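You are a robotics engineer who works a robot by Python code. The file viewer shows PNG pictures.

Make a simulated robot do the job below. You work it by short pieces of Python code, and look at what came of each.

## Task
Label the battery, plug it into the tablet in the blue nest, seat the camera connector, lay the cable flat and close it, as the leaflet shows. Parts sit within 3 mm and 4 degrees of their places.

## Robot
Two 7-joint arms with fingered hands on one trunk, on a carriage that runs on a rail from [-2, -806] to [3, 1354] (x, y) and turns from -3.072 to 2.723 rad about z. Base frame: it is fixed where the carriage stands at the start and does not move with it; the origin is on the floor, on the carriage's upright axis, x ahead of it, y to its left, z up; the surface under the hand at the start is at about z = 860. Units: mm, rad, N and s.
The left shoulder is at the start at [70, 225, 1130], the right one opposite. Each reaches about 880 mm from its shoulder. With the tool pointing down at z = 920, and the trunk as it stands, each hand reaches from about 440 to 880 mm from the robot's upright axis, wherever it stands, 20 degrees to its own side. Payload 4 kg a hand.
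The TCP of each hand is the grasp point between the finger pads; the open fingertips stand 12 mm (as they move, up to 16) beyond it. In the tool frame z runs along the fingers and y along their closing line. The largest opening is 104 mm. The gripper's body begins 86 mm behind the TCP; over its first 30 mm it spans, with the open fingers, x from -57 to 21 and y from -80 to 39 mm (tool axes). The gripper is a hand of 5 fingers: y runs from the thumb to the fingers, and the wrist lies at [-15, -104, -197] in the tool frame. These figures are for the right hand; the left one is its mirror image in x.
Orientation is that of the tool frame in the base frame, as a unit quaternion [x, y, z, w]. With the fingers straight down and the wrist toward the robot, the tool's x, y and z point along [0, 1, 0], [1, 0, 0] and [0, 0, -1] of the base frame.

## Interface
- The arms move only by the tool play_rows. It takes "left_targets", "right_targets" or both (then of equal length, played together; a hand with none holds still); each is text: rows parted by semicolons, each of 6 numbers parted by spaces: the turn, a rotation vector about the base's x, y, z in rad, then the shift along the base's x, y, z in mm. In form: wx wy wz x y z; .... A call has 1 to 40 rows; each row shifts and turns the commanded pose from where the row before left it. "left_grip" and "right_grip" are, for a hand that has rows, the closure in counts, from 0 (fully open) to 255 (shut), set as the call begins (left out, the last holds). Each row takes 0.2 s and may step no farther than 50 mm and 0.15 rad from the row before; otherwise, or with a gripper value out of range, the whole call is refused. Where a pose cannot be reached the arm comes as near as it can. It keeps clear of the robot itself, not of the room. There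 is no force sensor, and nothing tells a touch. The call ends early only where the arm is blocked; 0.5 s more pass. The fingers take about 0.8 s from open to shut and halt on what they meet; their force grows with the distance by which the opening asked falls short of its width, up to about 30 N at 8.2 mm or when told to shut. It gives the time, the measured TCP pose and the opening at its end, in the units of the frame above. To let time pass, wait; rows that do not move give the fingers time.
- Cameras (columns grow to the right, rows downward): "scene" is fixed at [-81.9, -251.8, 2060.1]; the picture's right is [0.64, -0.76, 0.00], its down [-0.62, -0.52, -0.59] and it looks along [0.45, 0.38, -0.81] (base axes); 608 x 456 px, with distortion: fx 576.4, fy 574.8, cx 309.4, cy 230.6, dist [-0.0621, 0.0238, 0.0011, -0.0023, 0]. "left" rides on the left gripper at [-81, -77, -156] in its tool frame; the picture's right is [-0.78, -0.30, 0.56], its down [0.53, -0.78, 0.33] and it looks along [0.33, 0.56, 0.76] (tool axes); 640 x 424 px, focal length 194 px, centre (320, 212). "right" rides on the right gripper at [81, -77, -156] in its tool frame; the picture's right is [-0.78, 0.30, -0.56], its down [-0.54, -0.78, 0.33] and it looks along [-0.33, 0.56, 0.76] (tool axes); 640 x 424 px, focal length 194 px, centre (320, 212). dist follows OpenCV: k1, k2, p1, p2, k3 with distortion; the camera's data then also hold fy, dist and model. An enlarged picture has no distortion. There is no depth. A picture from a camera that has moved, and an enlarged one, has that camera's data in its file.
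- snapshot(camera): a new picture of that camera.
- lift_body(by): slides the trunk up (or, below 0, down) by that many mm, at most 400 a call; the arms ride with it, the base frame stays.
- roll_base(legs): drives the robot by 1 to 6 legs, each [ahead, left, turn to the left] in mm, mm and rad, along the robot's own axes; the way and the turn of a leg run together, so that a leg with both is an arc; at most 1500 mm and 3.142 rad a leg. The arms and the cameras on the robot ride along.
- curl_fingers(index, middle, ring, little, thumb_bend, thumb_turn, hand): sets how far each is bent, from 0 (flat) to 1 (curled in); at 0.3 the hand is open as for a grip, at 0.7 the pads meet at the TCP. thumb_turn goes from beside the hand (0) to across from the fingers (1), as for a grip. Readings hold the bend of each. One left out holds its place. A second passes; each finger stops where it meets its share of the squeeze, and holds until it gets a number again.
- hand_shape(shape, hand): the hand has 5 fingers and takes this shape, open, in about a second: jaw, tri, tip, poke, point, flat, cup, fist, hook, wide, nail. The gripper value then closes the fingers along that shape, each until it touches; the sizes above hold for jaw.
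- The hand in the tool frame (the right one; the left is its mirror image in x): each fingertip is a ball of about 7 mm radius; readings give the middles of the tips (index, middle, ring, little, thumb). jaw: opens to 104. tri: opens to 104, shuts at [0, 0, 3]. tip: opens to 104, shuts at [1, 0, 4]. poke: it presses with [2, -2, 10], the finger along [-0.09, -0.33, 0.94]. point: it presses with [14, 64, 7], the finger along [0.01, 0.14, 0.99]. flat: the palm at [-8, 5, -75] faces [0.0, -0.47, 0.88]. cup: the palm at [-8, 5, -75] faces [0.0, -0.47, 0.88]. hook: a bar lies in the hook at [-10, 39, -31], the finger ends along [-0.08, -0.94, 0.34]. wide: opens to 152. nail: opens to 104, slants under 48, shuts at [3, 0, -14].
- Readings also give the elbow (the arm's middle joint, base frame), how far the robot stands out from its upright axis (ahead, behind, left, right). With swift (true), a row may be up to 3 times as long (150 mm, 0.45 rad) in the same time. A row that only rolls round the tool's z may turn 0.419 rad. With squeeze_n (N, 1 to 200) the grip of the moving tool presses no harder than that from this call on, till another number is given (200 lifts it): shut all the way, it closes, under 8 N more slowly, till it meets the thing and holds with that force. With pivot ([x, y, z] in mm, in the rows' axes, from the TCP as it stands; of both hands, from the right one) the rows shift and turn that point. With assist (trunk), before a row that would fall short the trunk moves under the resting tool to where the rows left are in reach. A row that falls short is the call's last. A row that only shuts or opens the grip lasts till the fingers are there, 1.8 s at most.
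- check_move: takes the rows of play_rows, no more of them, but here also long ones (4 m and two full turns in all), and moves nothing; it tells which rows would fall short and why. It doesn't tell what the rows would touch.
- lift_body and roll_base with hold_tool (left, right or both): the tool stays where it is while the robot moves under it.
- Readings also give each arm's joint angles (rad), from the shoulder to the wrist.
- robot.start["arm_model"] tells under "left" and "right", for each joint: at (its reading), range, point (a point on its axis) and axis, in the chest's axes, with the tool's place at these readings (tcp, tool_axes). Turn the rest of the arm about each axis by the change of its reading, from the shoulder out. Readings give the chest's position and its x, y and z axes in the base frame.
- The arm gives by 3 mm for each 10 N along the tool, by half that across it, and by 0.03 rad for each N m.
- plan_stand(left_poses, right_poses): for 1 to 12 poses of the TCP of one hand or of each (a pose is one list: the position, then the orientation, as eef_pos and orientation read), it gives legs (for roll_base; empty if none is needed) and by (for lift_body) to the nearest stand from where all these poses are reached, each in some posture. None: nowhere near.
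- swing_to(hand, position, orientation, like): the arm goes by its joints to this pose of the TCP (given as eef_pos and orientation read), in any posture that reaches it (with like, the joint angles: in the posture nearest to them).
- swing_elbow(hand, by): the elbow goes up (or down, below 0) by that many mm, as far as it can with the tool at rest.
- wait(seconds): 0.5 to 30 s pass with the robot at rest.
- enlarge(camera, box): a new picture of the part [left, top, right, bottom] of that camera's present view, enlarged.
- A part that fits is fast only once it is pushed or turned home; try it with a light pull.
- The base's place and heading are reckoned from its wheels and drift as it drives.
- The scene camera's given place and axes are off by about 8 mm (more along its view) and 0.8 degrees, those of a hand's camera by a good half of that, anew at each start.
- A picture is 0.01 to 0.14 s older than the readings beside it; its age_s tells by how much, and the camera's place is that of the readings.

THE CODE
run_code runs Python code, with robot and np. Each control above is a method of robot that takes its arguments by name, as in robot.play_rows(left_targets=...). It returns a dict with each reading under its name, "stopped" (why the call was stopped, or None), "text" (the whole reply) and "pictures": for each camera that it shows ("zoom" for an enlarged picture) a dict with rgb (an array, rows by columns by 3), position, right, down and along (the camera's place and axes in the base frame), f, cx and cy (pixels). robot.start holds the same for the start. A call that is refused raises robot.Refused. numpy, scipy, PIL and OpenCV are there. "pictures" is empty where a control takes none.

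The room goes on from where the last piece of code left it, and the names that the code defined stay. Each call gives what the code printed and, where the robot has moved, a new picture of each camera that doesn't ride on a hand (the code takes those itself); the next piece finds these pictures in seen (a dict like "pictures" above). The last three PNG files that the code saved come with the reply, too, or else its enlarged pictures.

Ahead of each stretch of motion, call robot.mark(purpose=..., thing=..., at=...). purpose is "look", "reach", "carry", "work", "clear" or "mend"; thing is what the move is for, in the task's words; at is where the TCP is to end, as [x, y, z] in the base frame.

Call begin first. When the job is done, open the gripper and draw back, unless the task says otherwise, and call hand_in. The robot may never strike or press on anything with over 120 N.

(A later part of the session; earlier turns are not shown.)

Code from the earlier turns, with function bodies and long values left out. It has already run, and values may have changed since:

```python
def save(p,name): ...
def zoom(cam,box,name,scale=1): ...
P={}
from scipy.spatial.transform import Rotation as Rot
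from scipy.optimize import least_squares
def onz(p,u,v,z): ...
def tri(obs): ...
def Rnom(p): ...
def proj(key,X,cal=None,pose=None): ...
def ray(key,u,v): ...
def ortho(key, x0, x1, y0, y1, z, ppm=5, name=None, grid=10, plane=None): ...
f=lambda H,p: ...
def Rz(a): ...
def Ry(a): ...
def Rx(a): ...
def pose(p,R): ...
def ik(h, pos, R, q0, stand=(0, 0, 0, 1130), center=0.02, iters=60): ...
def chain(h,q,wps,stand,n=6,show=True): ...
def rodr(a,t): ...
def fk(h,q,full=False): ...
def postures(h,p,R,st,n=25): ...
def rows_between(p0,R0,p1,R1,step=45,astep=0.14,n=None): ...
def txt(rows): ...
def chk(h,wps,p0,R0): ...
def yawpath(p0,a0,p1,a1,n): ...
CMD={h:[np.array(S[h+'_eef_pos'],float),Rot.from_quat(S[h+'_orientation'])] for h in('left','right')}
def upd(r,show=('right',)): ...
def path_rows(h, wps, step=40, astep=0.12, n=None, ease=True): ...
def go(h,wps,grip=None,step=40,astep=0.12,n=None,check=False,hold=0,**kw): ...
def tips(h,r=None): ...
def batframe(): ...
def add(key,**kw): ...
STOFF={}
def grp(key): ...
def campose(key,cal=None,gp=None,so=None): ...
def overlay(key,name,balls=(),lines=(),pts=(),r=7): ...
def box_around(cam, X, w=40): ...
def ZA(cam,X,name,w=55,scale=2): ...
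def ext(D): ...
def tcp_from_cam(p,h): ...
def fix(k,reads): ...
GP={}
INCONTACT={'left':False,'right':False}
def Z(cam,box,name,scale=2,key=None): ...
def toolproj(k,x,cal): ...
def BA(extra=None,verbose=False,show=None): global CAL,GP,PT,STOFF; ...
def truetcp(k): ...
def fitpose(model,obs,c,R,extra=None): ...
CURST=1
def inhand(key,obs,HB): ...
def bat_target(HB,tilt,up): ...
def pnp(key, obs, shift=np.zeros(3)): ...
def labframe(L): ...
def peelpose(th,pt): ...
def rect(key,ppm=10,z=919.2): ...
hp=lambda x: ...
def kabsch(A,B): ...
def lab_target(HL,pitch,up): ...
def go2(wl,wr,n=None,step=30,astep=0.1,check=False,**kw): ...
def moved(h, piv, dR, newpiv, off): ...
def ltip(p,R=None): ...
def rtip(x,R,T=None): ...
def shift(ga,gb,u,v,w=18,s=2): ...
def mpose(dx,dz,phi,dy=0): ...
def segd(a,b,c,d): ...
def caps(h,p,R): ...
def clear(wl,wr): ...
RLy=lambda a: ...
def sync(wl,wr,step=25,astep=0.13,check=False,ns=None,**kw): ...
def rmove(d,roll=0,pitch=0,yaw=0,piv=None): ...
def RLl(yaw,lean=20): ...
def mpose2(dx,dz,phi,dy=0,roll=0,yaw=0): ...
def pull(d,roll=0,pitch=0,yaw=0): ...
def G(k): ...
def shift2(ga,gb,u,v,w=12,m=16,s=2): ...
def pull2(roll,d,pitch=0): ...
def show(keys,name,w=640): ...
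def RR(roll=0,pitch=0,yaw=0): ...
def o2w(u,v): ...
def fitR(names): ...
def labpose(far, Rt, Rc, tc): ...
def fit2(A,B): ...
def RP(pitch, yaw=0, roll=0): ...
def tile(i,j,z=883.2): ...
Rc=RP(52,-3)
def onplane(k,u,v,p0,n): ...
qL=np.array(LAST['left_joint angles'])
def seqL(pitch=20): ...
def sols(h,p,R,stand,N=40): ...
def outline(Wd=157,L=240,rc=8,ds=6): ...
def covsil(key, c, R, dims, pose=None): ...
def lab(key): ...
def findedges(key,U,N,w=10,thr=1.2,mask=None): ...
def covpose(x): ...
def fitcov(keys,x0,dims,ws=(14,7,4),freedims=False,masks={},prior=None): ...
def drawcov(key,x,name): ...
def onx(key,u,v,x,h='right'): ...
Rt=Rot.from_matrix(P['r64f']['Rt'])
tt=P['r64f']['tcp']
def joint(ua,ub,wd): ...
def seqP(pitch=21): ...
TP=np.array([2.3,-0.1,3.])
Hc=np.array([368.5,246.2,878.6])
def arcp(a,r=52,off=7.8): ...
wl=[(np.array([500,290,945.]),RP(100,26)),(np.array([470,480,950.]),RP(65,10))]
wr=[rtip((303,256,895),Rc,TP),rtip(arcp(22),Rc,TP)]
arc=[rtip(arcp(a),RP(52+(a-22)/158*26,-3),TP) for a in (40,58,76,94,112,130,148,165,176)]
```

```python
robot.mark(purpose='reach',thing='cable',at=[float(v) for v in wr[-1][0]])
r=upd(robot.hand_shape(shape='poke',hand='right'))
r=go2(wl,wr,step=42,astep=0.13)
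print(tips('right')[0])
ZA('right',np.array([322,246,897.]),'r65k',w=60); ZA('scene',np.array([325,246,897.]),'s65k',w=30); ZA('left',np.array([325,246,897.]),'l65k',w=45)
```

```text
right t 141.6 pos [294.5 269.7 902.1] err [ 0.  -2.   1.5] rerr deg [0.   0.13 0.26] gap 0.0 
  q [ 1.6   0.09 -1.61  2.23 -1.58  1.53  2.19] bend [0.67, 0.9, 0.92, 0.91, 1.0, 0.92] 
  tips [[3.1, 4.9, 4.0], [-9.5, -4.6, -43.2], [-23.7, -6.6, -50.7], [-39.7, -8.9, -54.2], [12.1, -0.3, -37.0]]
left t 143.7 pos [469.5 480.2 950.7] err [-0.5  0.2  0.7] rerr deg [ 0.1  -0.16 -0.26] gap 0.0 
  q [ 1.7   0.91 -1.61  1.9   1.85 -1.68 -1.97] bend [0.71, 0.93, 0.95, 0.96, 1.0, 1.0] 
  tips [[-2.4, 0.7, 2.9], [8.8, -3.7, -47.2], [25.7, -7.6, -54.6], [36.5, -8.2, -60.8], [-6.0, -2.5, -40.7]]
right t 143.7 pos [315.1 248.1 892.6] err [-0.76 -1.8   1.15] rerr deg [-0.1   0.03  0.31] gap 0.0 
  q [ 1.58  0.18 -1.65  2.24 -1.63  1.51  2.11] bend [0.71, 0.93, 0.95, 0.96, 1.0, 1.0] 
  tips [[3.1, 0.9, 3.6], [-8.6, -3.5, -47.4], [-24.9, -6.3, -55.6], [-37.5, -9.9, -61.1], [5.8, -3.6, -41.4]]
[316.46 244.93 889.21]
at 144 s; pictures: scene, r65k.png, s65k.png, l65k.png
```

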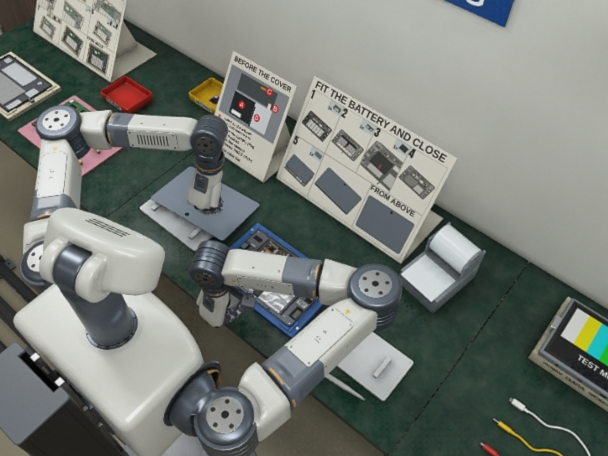

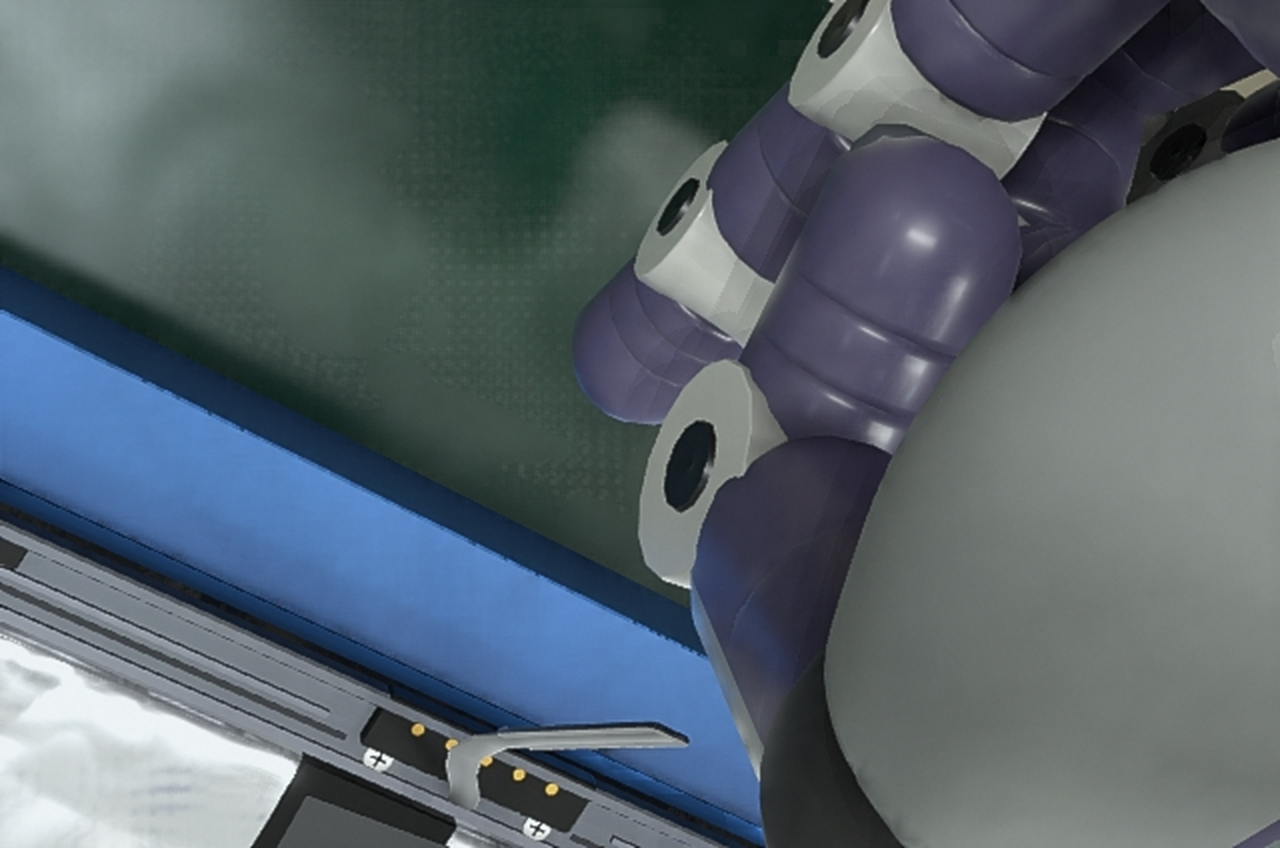

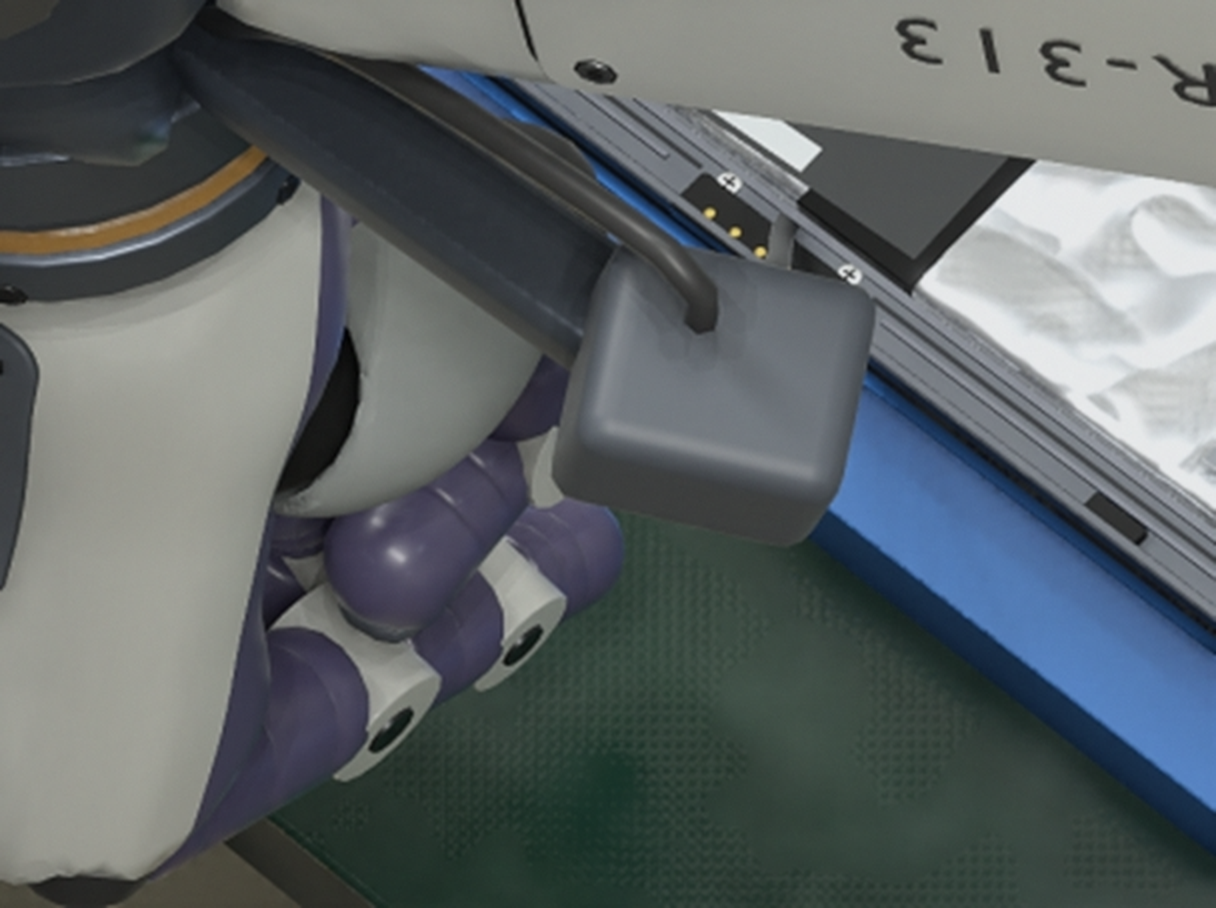

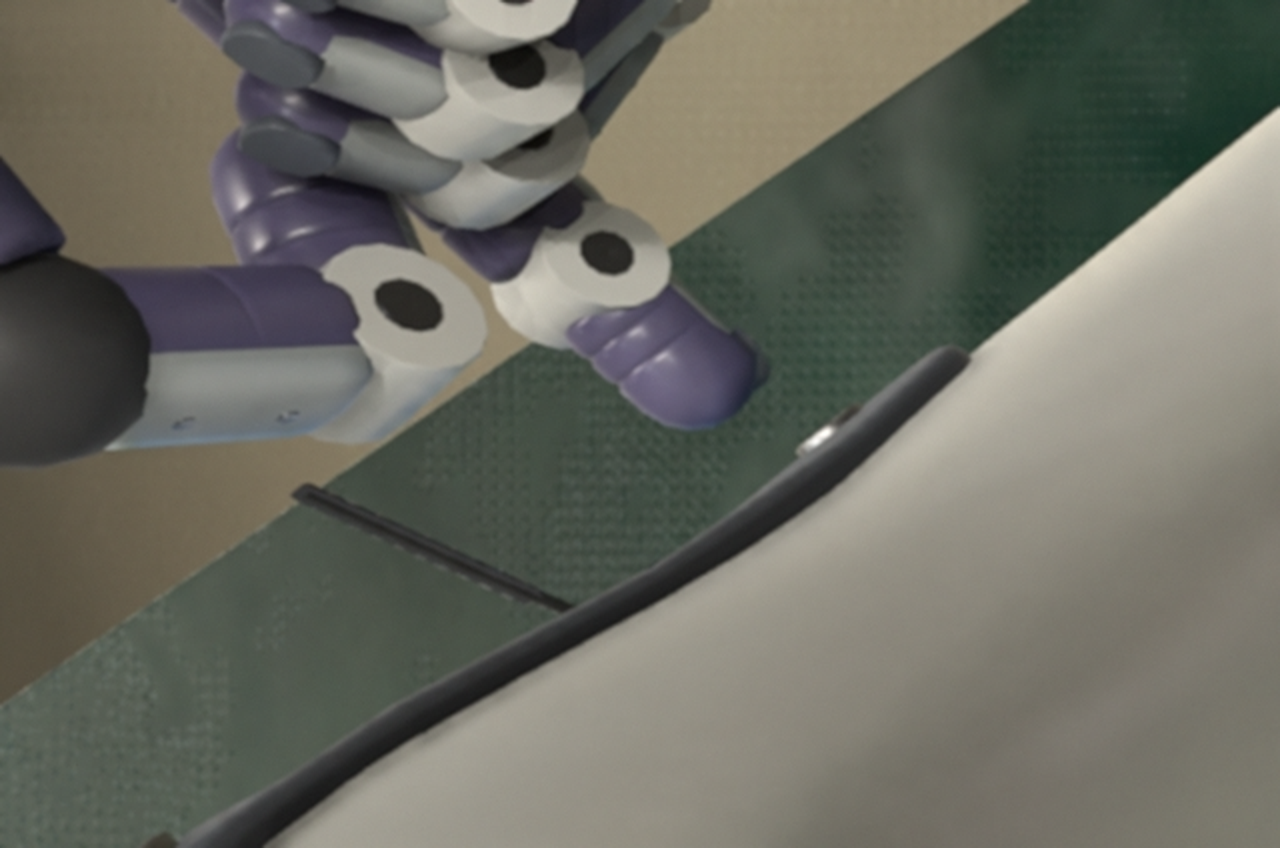

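```python
GP[grp('l65k')]=np.array([0,0,0,-.5,-2,.5])
tipc,e=tri([('r65k',671,733),('l65k',302,492)]);print(tipc,e)
d=tipc-Hc;print('r',np.hypot(d[0],d[2]),'a',np.degrees(np.arctan2(d[2],-d[0])))
Rt=Rot.from_matrix(P['r65k']['Rt']);tt=P['r65k']['tcp']
def joint(ka,ua,kb,ub,wd):
    def f(x): 
        a=tt+Rt.apply([x[0]+wd/2,x[1],x[2]]);b=tt+Rt.apply([x[0]-wd/2,x[1],x[2]])
        return np.r_[proj(ka,a)-ua,proj(kb,b)-ub]
    s=least_squares(f,[5,15,-10]);return s.x.round(1),s.fun.round(1),(tt+Rt.apply(s.x)).round(1)
print('thIP',joint('r65k',(690,466),'l65k',(408,305),19))
print('iDIP',joint('r65k',(678,206),'l65k',(606,253),17))
print('itip',joint('r65k',(640,355),'l65k',(700,372),0))
print('root',onz('r65k',464,806,878.5))
```

```text
[330.32 242.53 937.13] [0.37 0.37]
r 69.8810905180545 a 56.88240719175208
thIP (array([  2.6, -22.3, -30.3]), array([ 6. , -3.9, -0.5, 11.2]), array([314.5, 246.2, 929.4]))
iDIP (array([  5.4,   3.5, -15.9]), array([-2.8,  1.8,  0.1, -4.9]), array([302.8, 243.9, 902.2]))
itip (array([ 3.4, -0.4,  2.3]), array([ 3. , -2. , -0.1,  5.1]), array([317.1, 245.2, 890.2]))
root [368.87 260.49 878.5 ]
at 144 s; pictures: none, as the robot has not moved
```

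```python
Rcab=RP(78,-3)
arc=[rtip(arcp(a),RP(52+(a-22)/158*26,-3),TP) for a in (40,58,76,94,112,130,148,163)]+[rtip((420.5,246.2,890),Rcab,TP)]
robot.mark(purpose='work',thing='cable',at=[float(v) for v in rtip((420.5,246.2,884.8),Rcab,TP)[0]])
r=go('right',arc,step=15)
print(tips('right')[0])
ZA('right',np.array([405,248,882.]),'r66k',w=70); ZA('left',np.array([405,248,885.]),'l66k',w=55)
```

```text
right t 146.4 pos [419.2 249.6 893.4] err [-1.   -0.23  2.19] rerr deg [-0.02 -0.02  0.06] gap 0.0 
  q [ 1.47  0.26 -1.52  1.64 -1.23  1.65  1.46] bend [0.71, 0.93, 0.95, 0.96, 1.0, 1.0] 
  tips [[2.0, 0.7, 3.2], [-8.6, -3.5, -47.4], [-24.9, -6.3, -55.6], [-37.5, -9.9, -61.1], [5.8, -3.6, -41.4]]
[419.08 247.6  890.12]
at 146 s; pictures: scene, r66k.png, l66k.png
```

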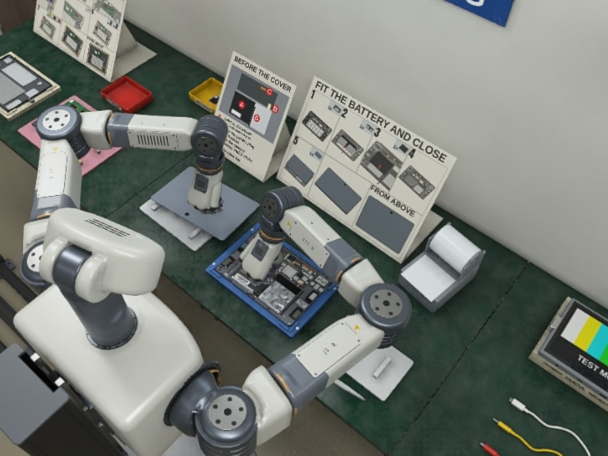

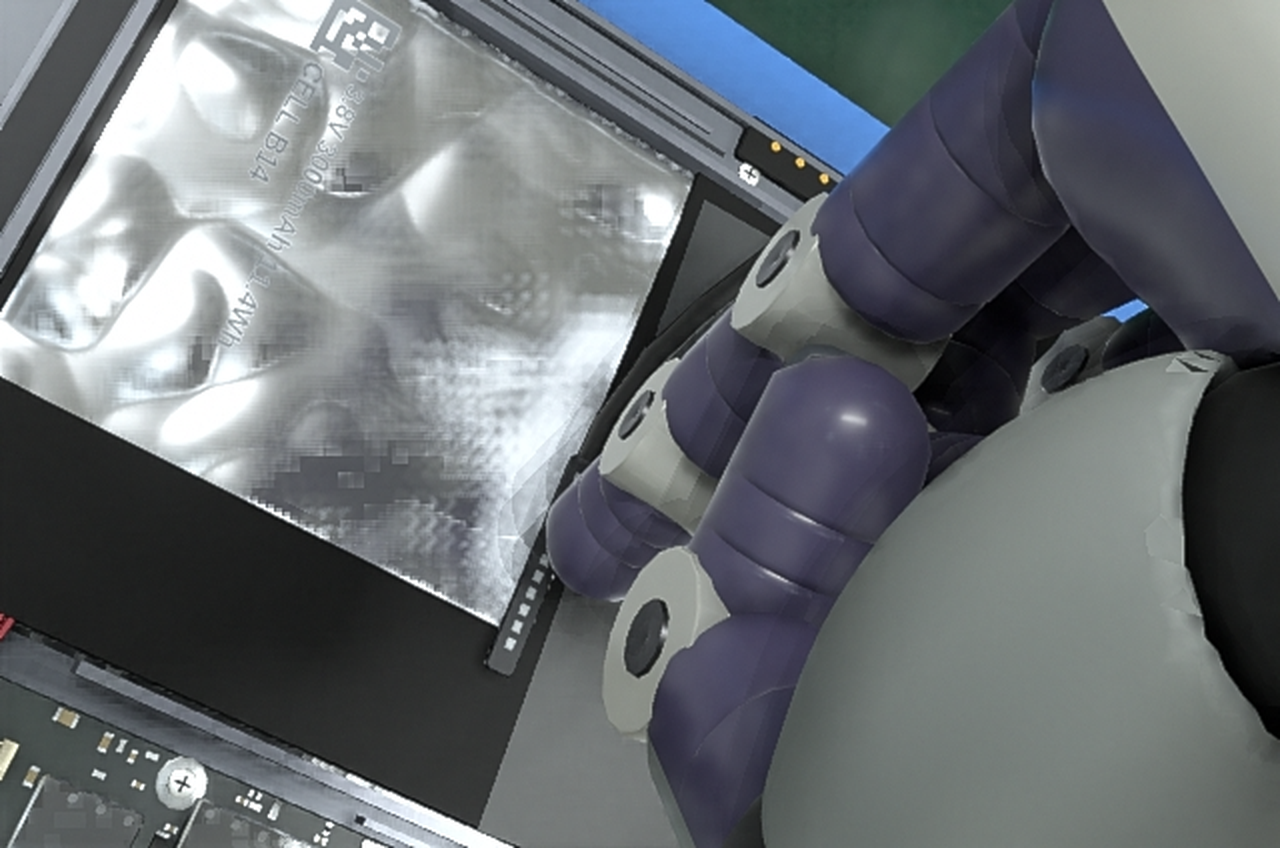

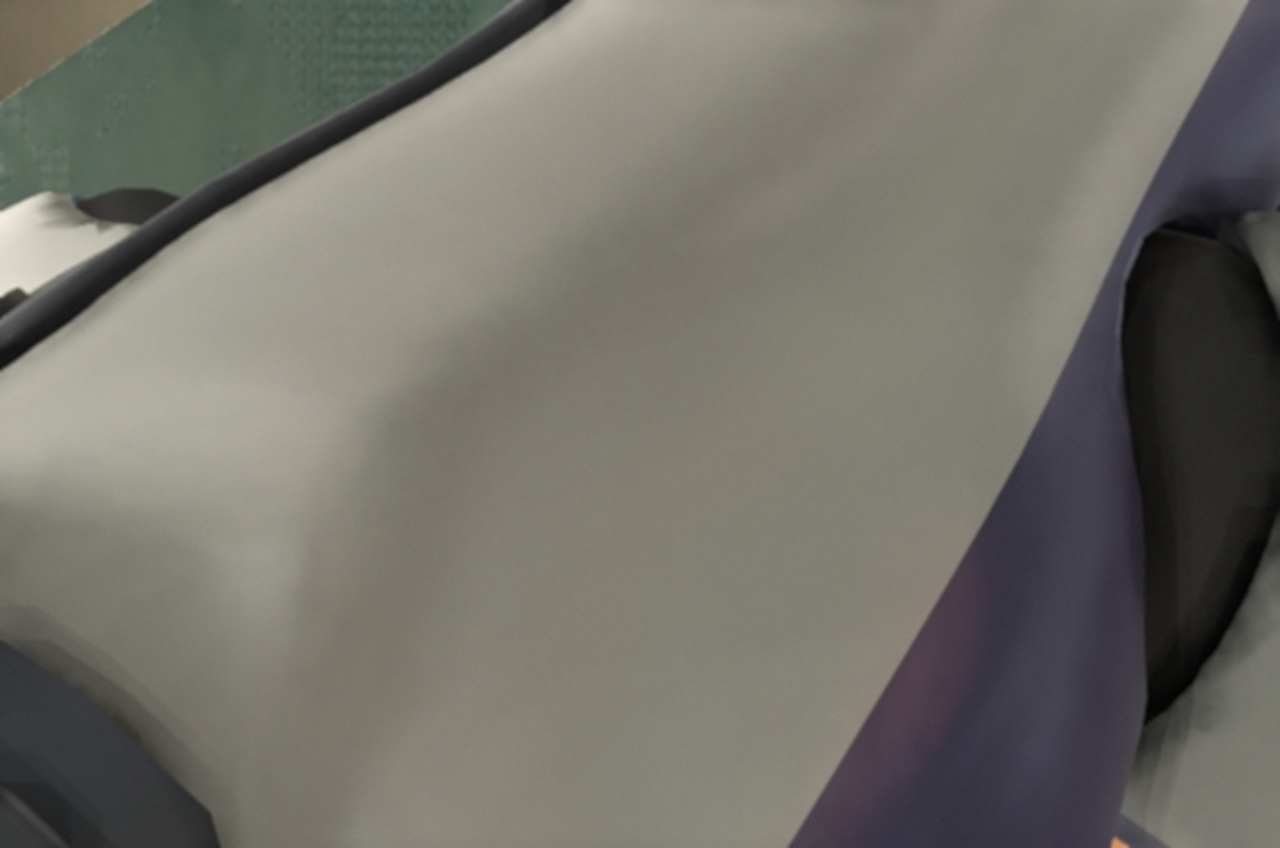

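```python
for z in (879,882,885): print(z,onz('r66k',500,668,z).round(1),onz('r66k',540,568,z).round(1))
print('ball',onz('r66k',600,545,890).round(1), 'screw b3',onz('r66k',181,781,876.5).round(1))
```

```text
879 [435.7 245.  879. ] [423.9 244.8 879. ]
882 [436.1 243.8 882. ] [424.6 243.5 882. ]
885 [436.6 242.5 885. ] [425.2 242.3 885. ]
ball [421.1 245.5 890. ] screw b3 [459.3 218.8 876.5]
at 146 s; pictures: none, as the robot has not moved
```

```python
r=go('right',[rtip((421.5,244.3,886.5),Rcab,TP),rtip((421.5,244.2,883.6),Rcab,TP)],step=3.5)
print(tips('right')[0])
INCONTACT['right']=True
ZA('right',np.array([415,248,882.]),'r67k',w=70)
```

```text
right t 147.5 pos [420.3 248.5 890.6] err [-0.9   0.67  5.79] rerr deg [-0.02 -0.02  0.06] gap 0.0 
  q [ 1.46  0.26 -1.53  1.64 -1.24  1.65  1.46] bend [0.71, 0.93, 0.95, 0.96, 1.0, 1.0] 
  tips [[2.6, -1.8, 1.3], [-8.6, -3.5, -47.4], [-24.9, -6.3, -55.6], [-37.5, -9.9, -61.1], [5.8, -3.6, -41.4]]
[422.2 245.8 889.7]
at 148 s; pictures: scene, r67k.png
```

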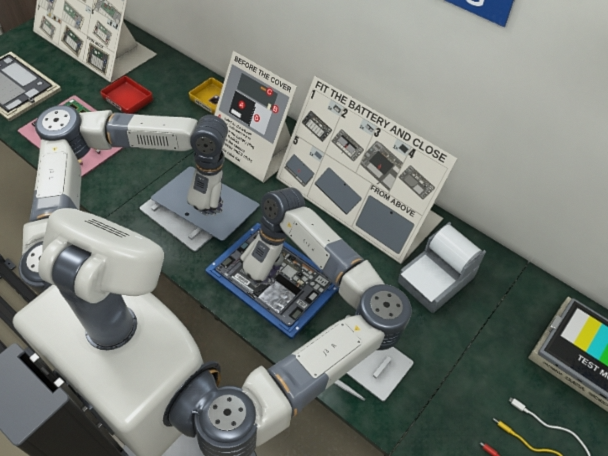

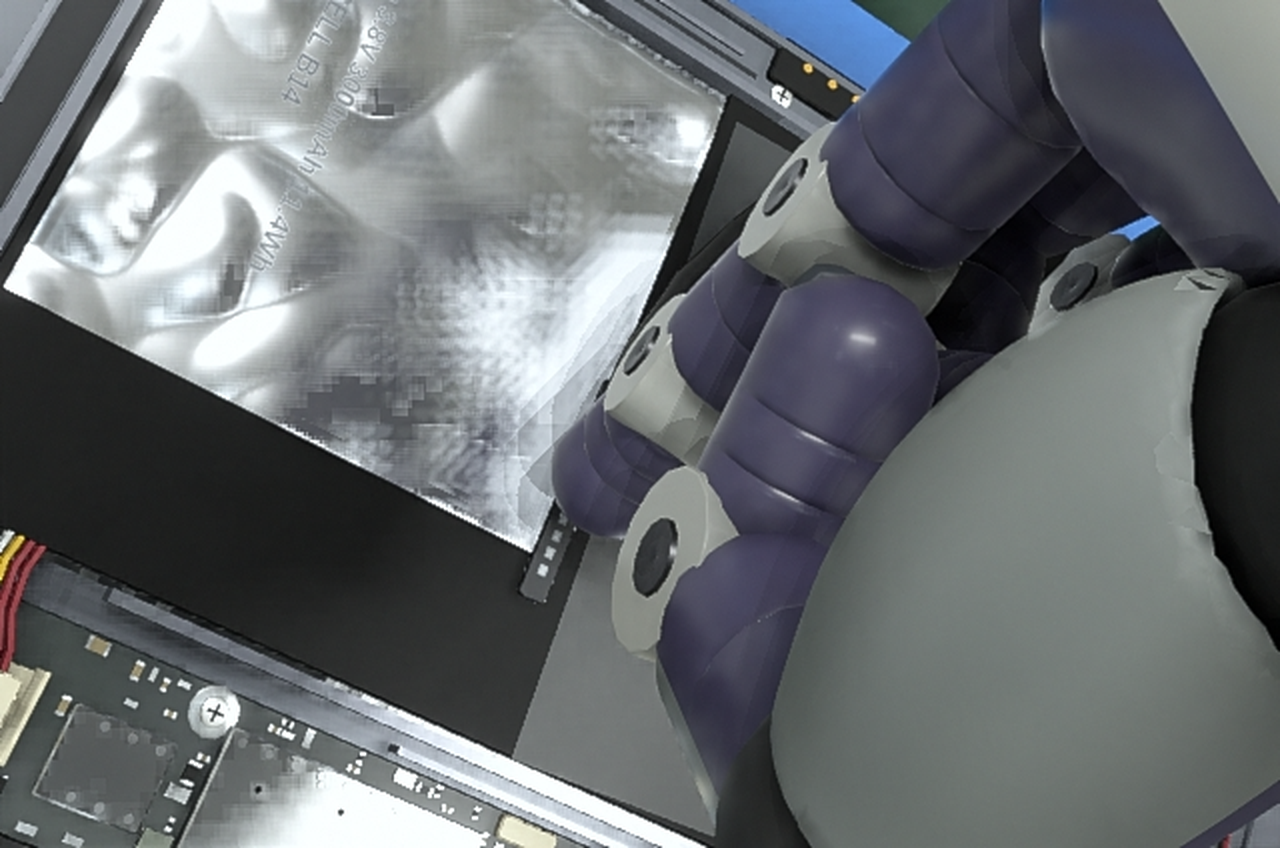

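```python
print(STOFF,CURST)
robot.mark(purpose='clear',thing='cable',at=[421,248,1045])
r=robot.lift_body(by=160,hold_tool='left')
CMD['right'][0]=CMD['right'][0]+[0,0,160];INCONTACT['right']=False
upd(r,('left','right'));print(r['text'][:600]);print(r['chest position'])
ZA('right',np.array([410,250,880.]),'r68k',w=45); ZA('scene',np.array([410,250,880.]),'s68k',w=45)
```

```text
{0: array([ 0.73,  0.42, -0.  ])} 1
left t 150.6 pos [470.6 480.6 949.2] err [ 0.6  0.6 -0.8] rerr deg [ 0.15 -0.06 -0.17] gap 0.0 
  q [ 1.43  0.87 -1.76  1.84  1.59 -1.4  -2.02] bend [0.71, 0.93, 0.95, 0.96, 1.0, 1.0] 
  tips [[-2.4, 0.7, 2.9], [8.8, -3.7, -47.2], [25.7, -7.6, -54.6], [36.5, -8.2, -60.8], [-6.0, -2.5, -40.7]]
right t 150.6 pos [ 421.   246.9 1046. ] err [-0.2  -0.93  1.19] rerr deg [-0.02 -0.02  0.06] gap 0.0 
  q [ 1.46  0.26 -1.53  1.64 -1.24  1.64  1.45] bend [0.71, 0.93, 0.95, 0.96, 1.0, 1.0] 
  tips [[2.8, 2.0, 3.1], [-8.6, -3.5, -47.4], [-24.9, -6.3, -55.6], [-37.5, -9.9, -61.1], [5.8, -3.6, -41.4]]
time_s: 150.6
left_eef_pos: [470.6, 480.6, 949.2]
left_orientation: [0.747, -0.629, 0.139, -0.167]
left_finger_gap: 0.0
left_shape: poke
left_bend: [0.71, 0.93, 0.95, 0.96, 1.0, 1.0]
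left_fingertips: [[-2.4, 0.7, 2.9], [8.8, -3.7, -47.2], [25.7, -7.6, -54.6], [36.5, -8.2, -60.8], [-6.0, -2.5, -40.7]]
left_joint angles: [1.431, 0.873, -1.759, 1.84, 1.595, -1.4, -2.018]
left_elbow: [298.7, 717.4, 1256.5]
right_eef_pos: [421.0, 246.9, 1046.0]
right_orientation: [-0.685, 0.721, -0.076, 0.072]
right_finger_gap: 0.0
right_shape: poke
right_bend: [0.71, 0.93, 0.95, 0.96, 1.0, 1.0]
right_fingertips: [
[-0.2, 240.2, 1293.7]
at 151 s; pictures: scene, r68k.png, s68k.png
```

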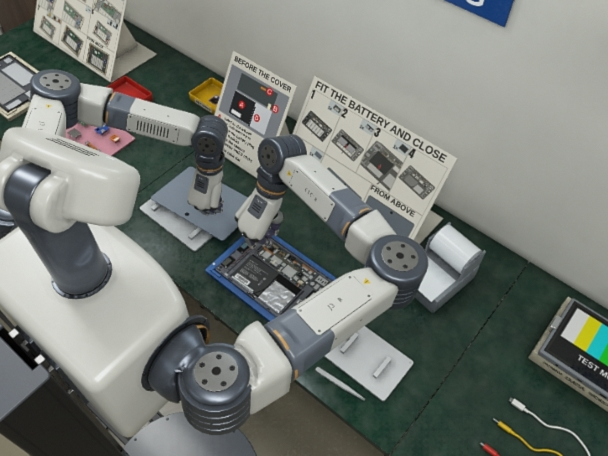

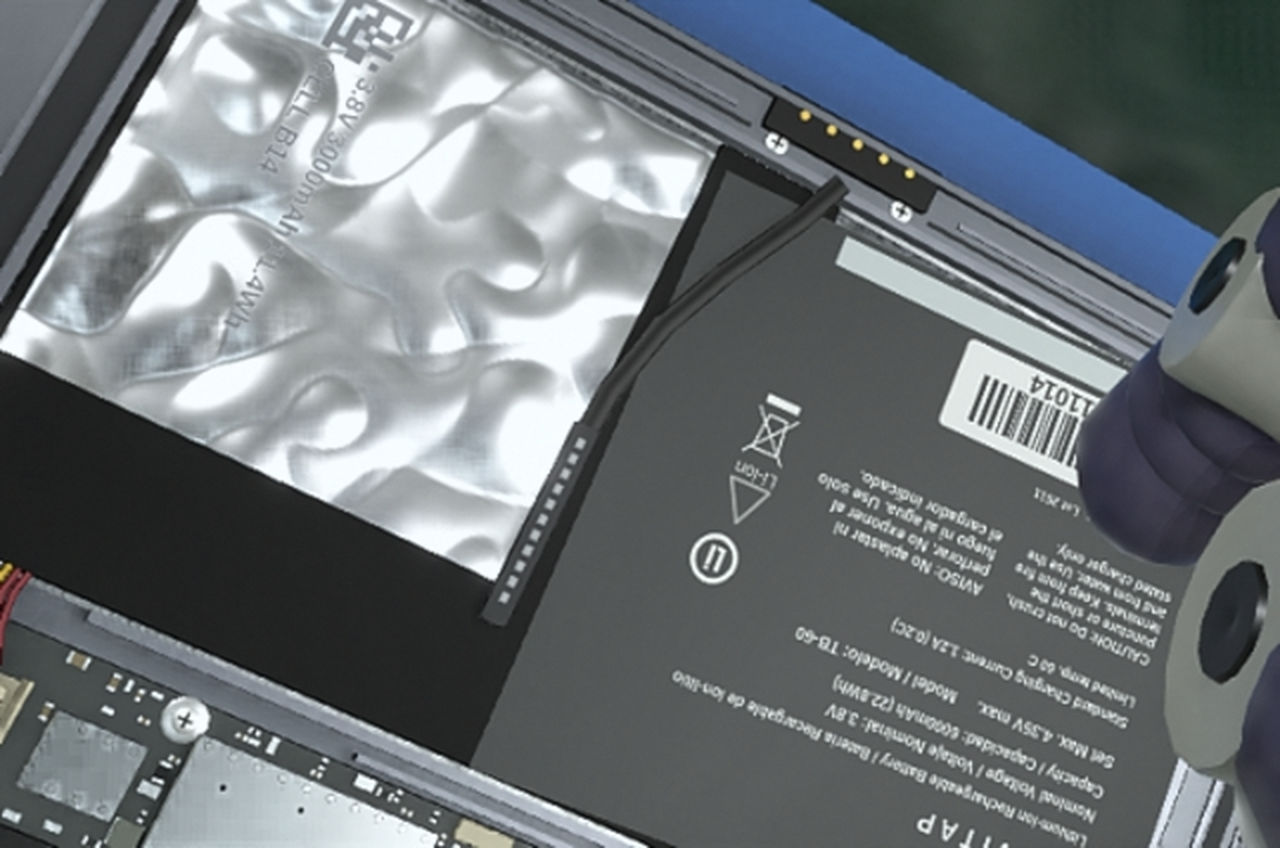

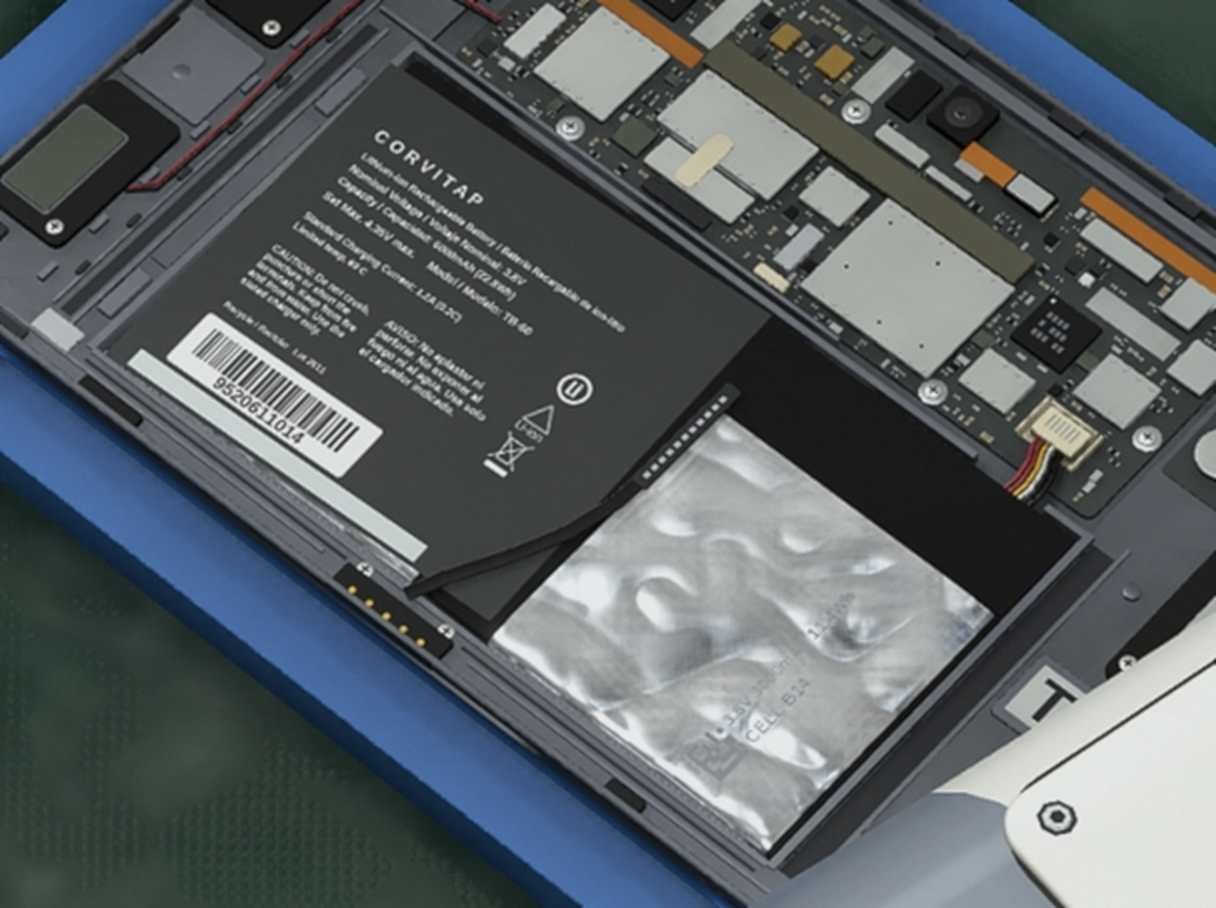

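```python
print('cable tip',tri([('r68k',494,621),('s68k',733,387)]))
print('cable dot last',tri([('r68k',504,598),('s68k',723,400)]))
print('cable dot first',tri([('r68k',581,443),('s68k',646,474)]))
print('b3',tri([('r68k',184,719),('s68k',932,392)]))
print('label Li',tri([('r68k',713,558),('s68k',575,390)]))
print('label strip',tri([('r68k',835,265),('s68k',427,549)]))
ZA('right',np.array([440,258,880.]),'r68t',w=95); ZA('scene',np.array([440,258,880.]),'s68t',w=78)
```

```text
cable tip (array([436.29, 244.74, 879.81]), array([0.14, 0.14]))
cable dot last (array([433.42, 244.66, 879.18]), array([0.06, 0.06]))
cable dot first (array([413.27, 244.63, 879.67]), array([0.12, 0.12]))
b3 (array([459.68, 218.68, 876.57]), array([0.2, 0.2]))
label Li (array([418.49, 266.2 , 878.32]), array([0.05, 0.05]))
label strip (array([378.41, 264.55, 877.47]), array([0.01, 0.01]))
at 151 s; pictures: r68t.png, s68t.png
```

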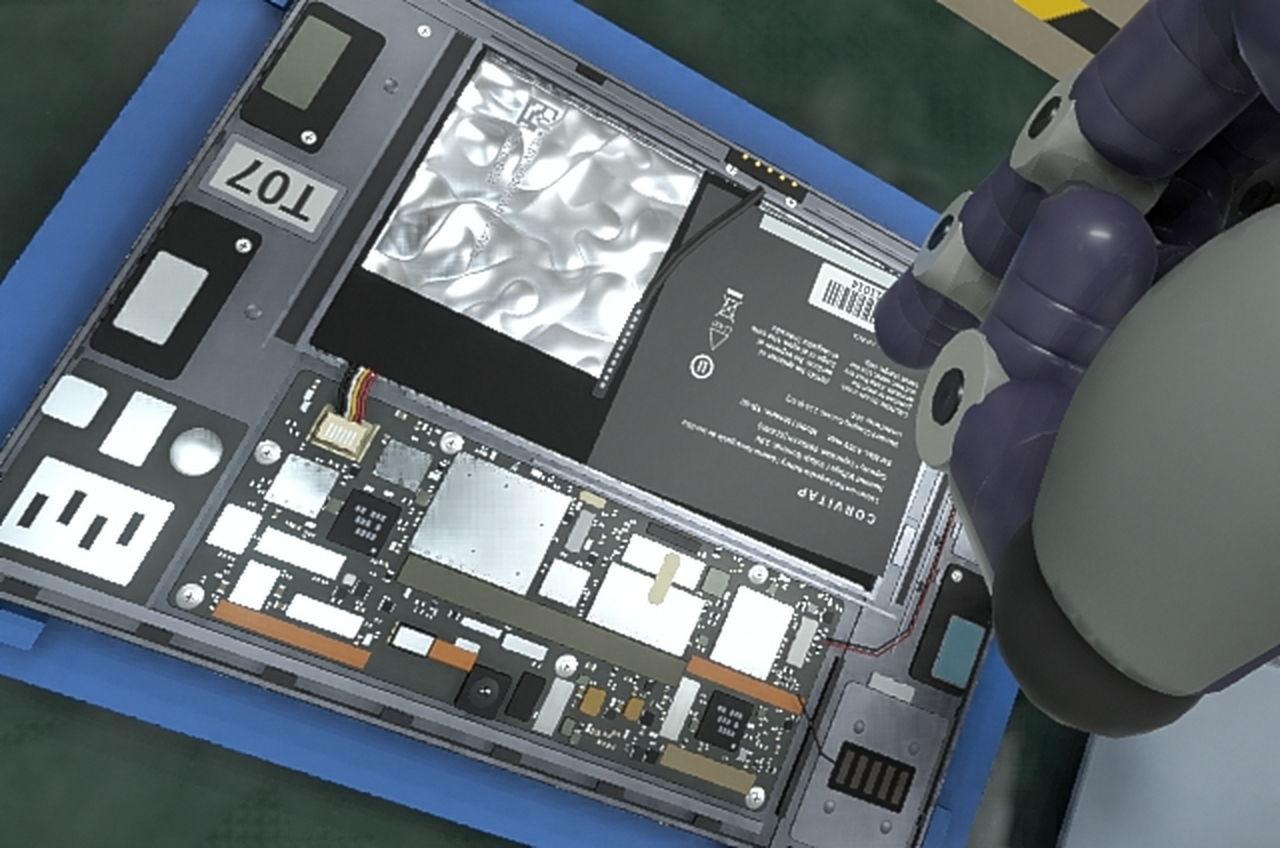

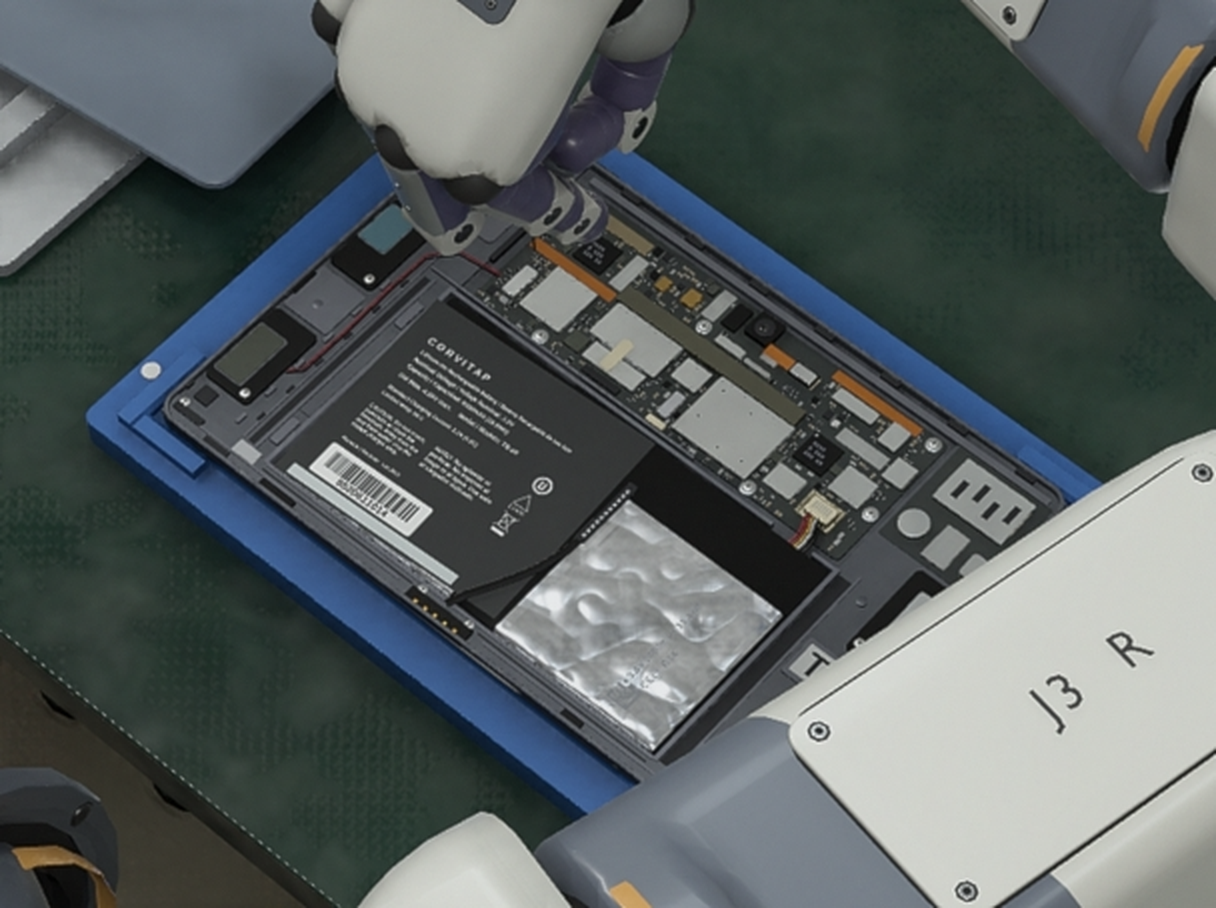

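```python
ZA('right',np.array([440,235,880.]),'r68u',w=125)
pnp('r68t',dict(b1=(190,596),b2=(267,452),b3=(451,442),b4=(566,665),b5=(755,798),b6=(758,575),sp1=(309,138),sp2=(243,245),scb=(424,31)))
ortho('r68u',345,535,120,400,879,ppm=4.5,name='o1')
ortho('s68t',345,535,120,400,879,ppm=4.5,name='o2')
print(GP[grp('r68t')],grp('r68u')==grp('r68t'))
```

```text
r68t pnp px [1.1 0.7 0.8 0.8 0.4 0.9 1.  0.6 0.8] [-0.22  0.47 -0.27]
[ 0.    0.   -0.   -0.22  0.47 -0.27] True
at 151 s; pictures: r68u.png, o1.png, o2.png
```

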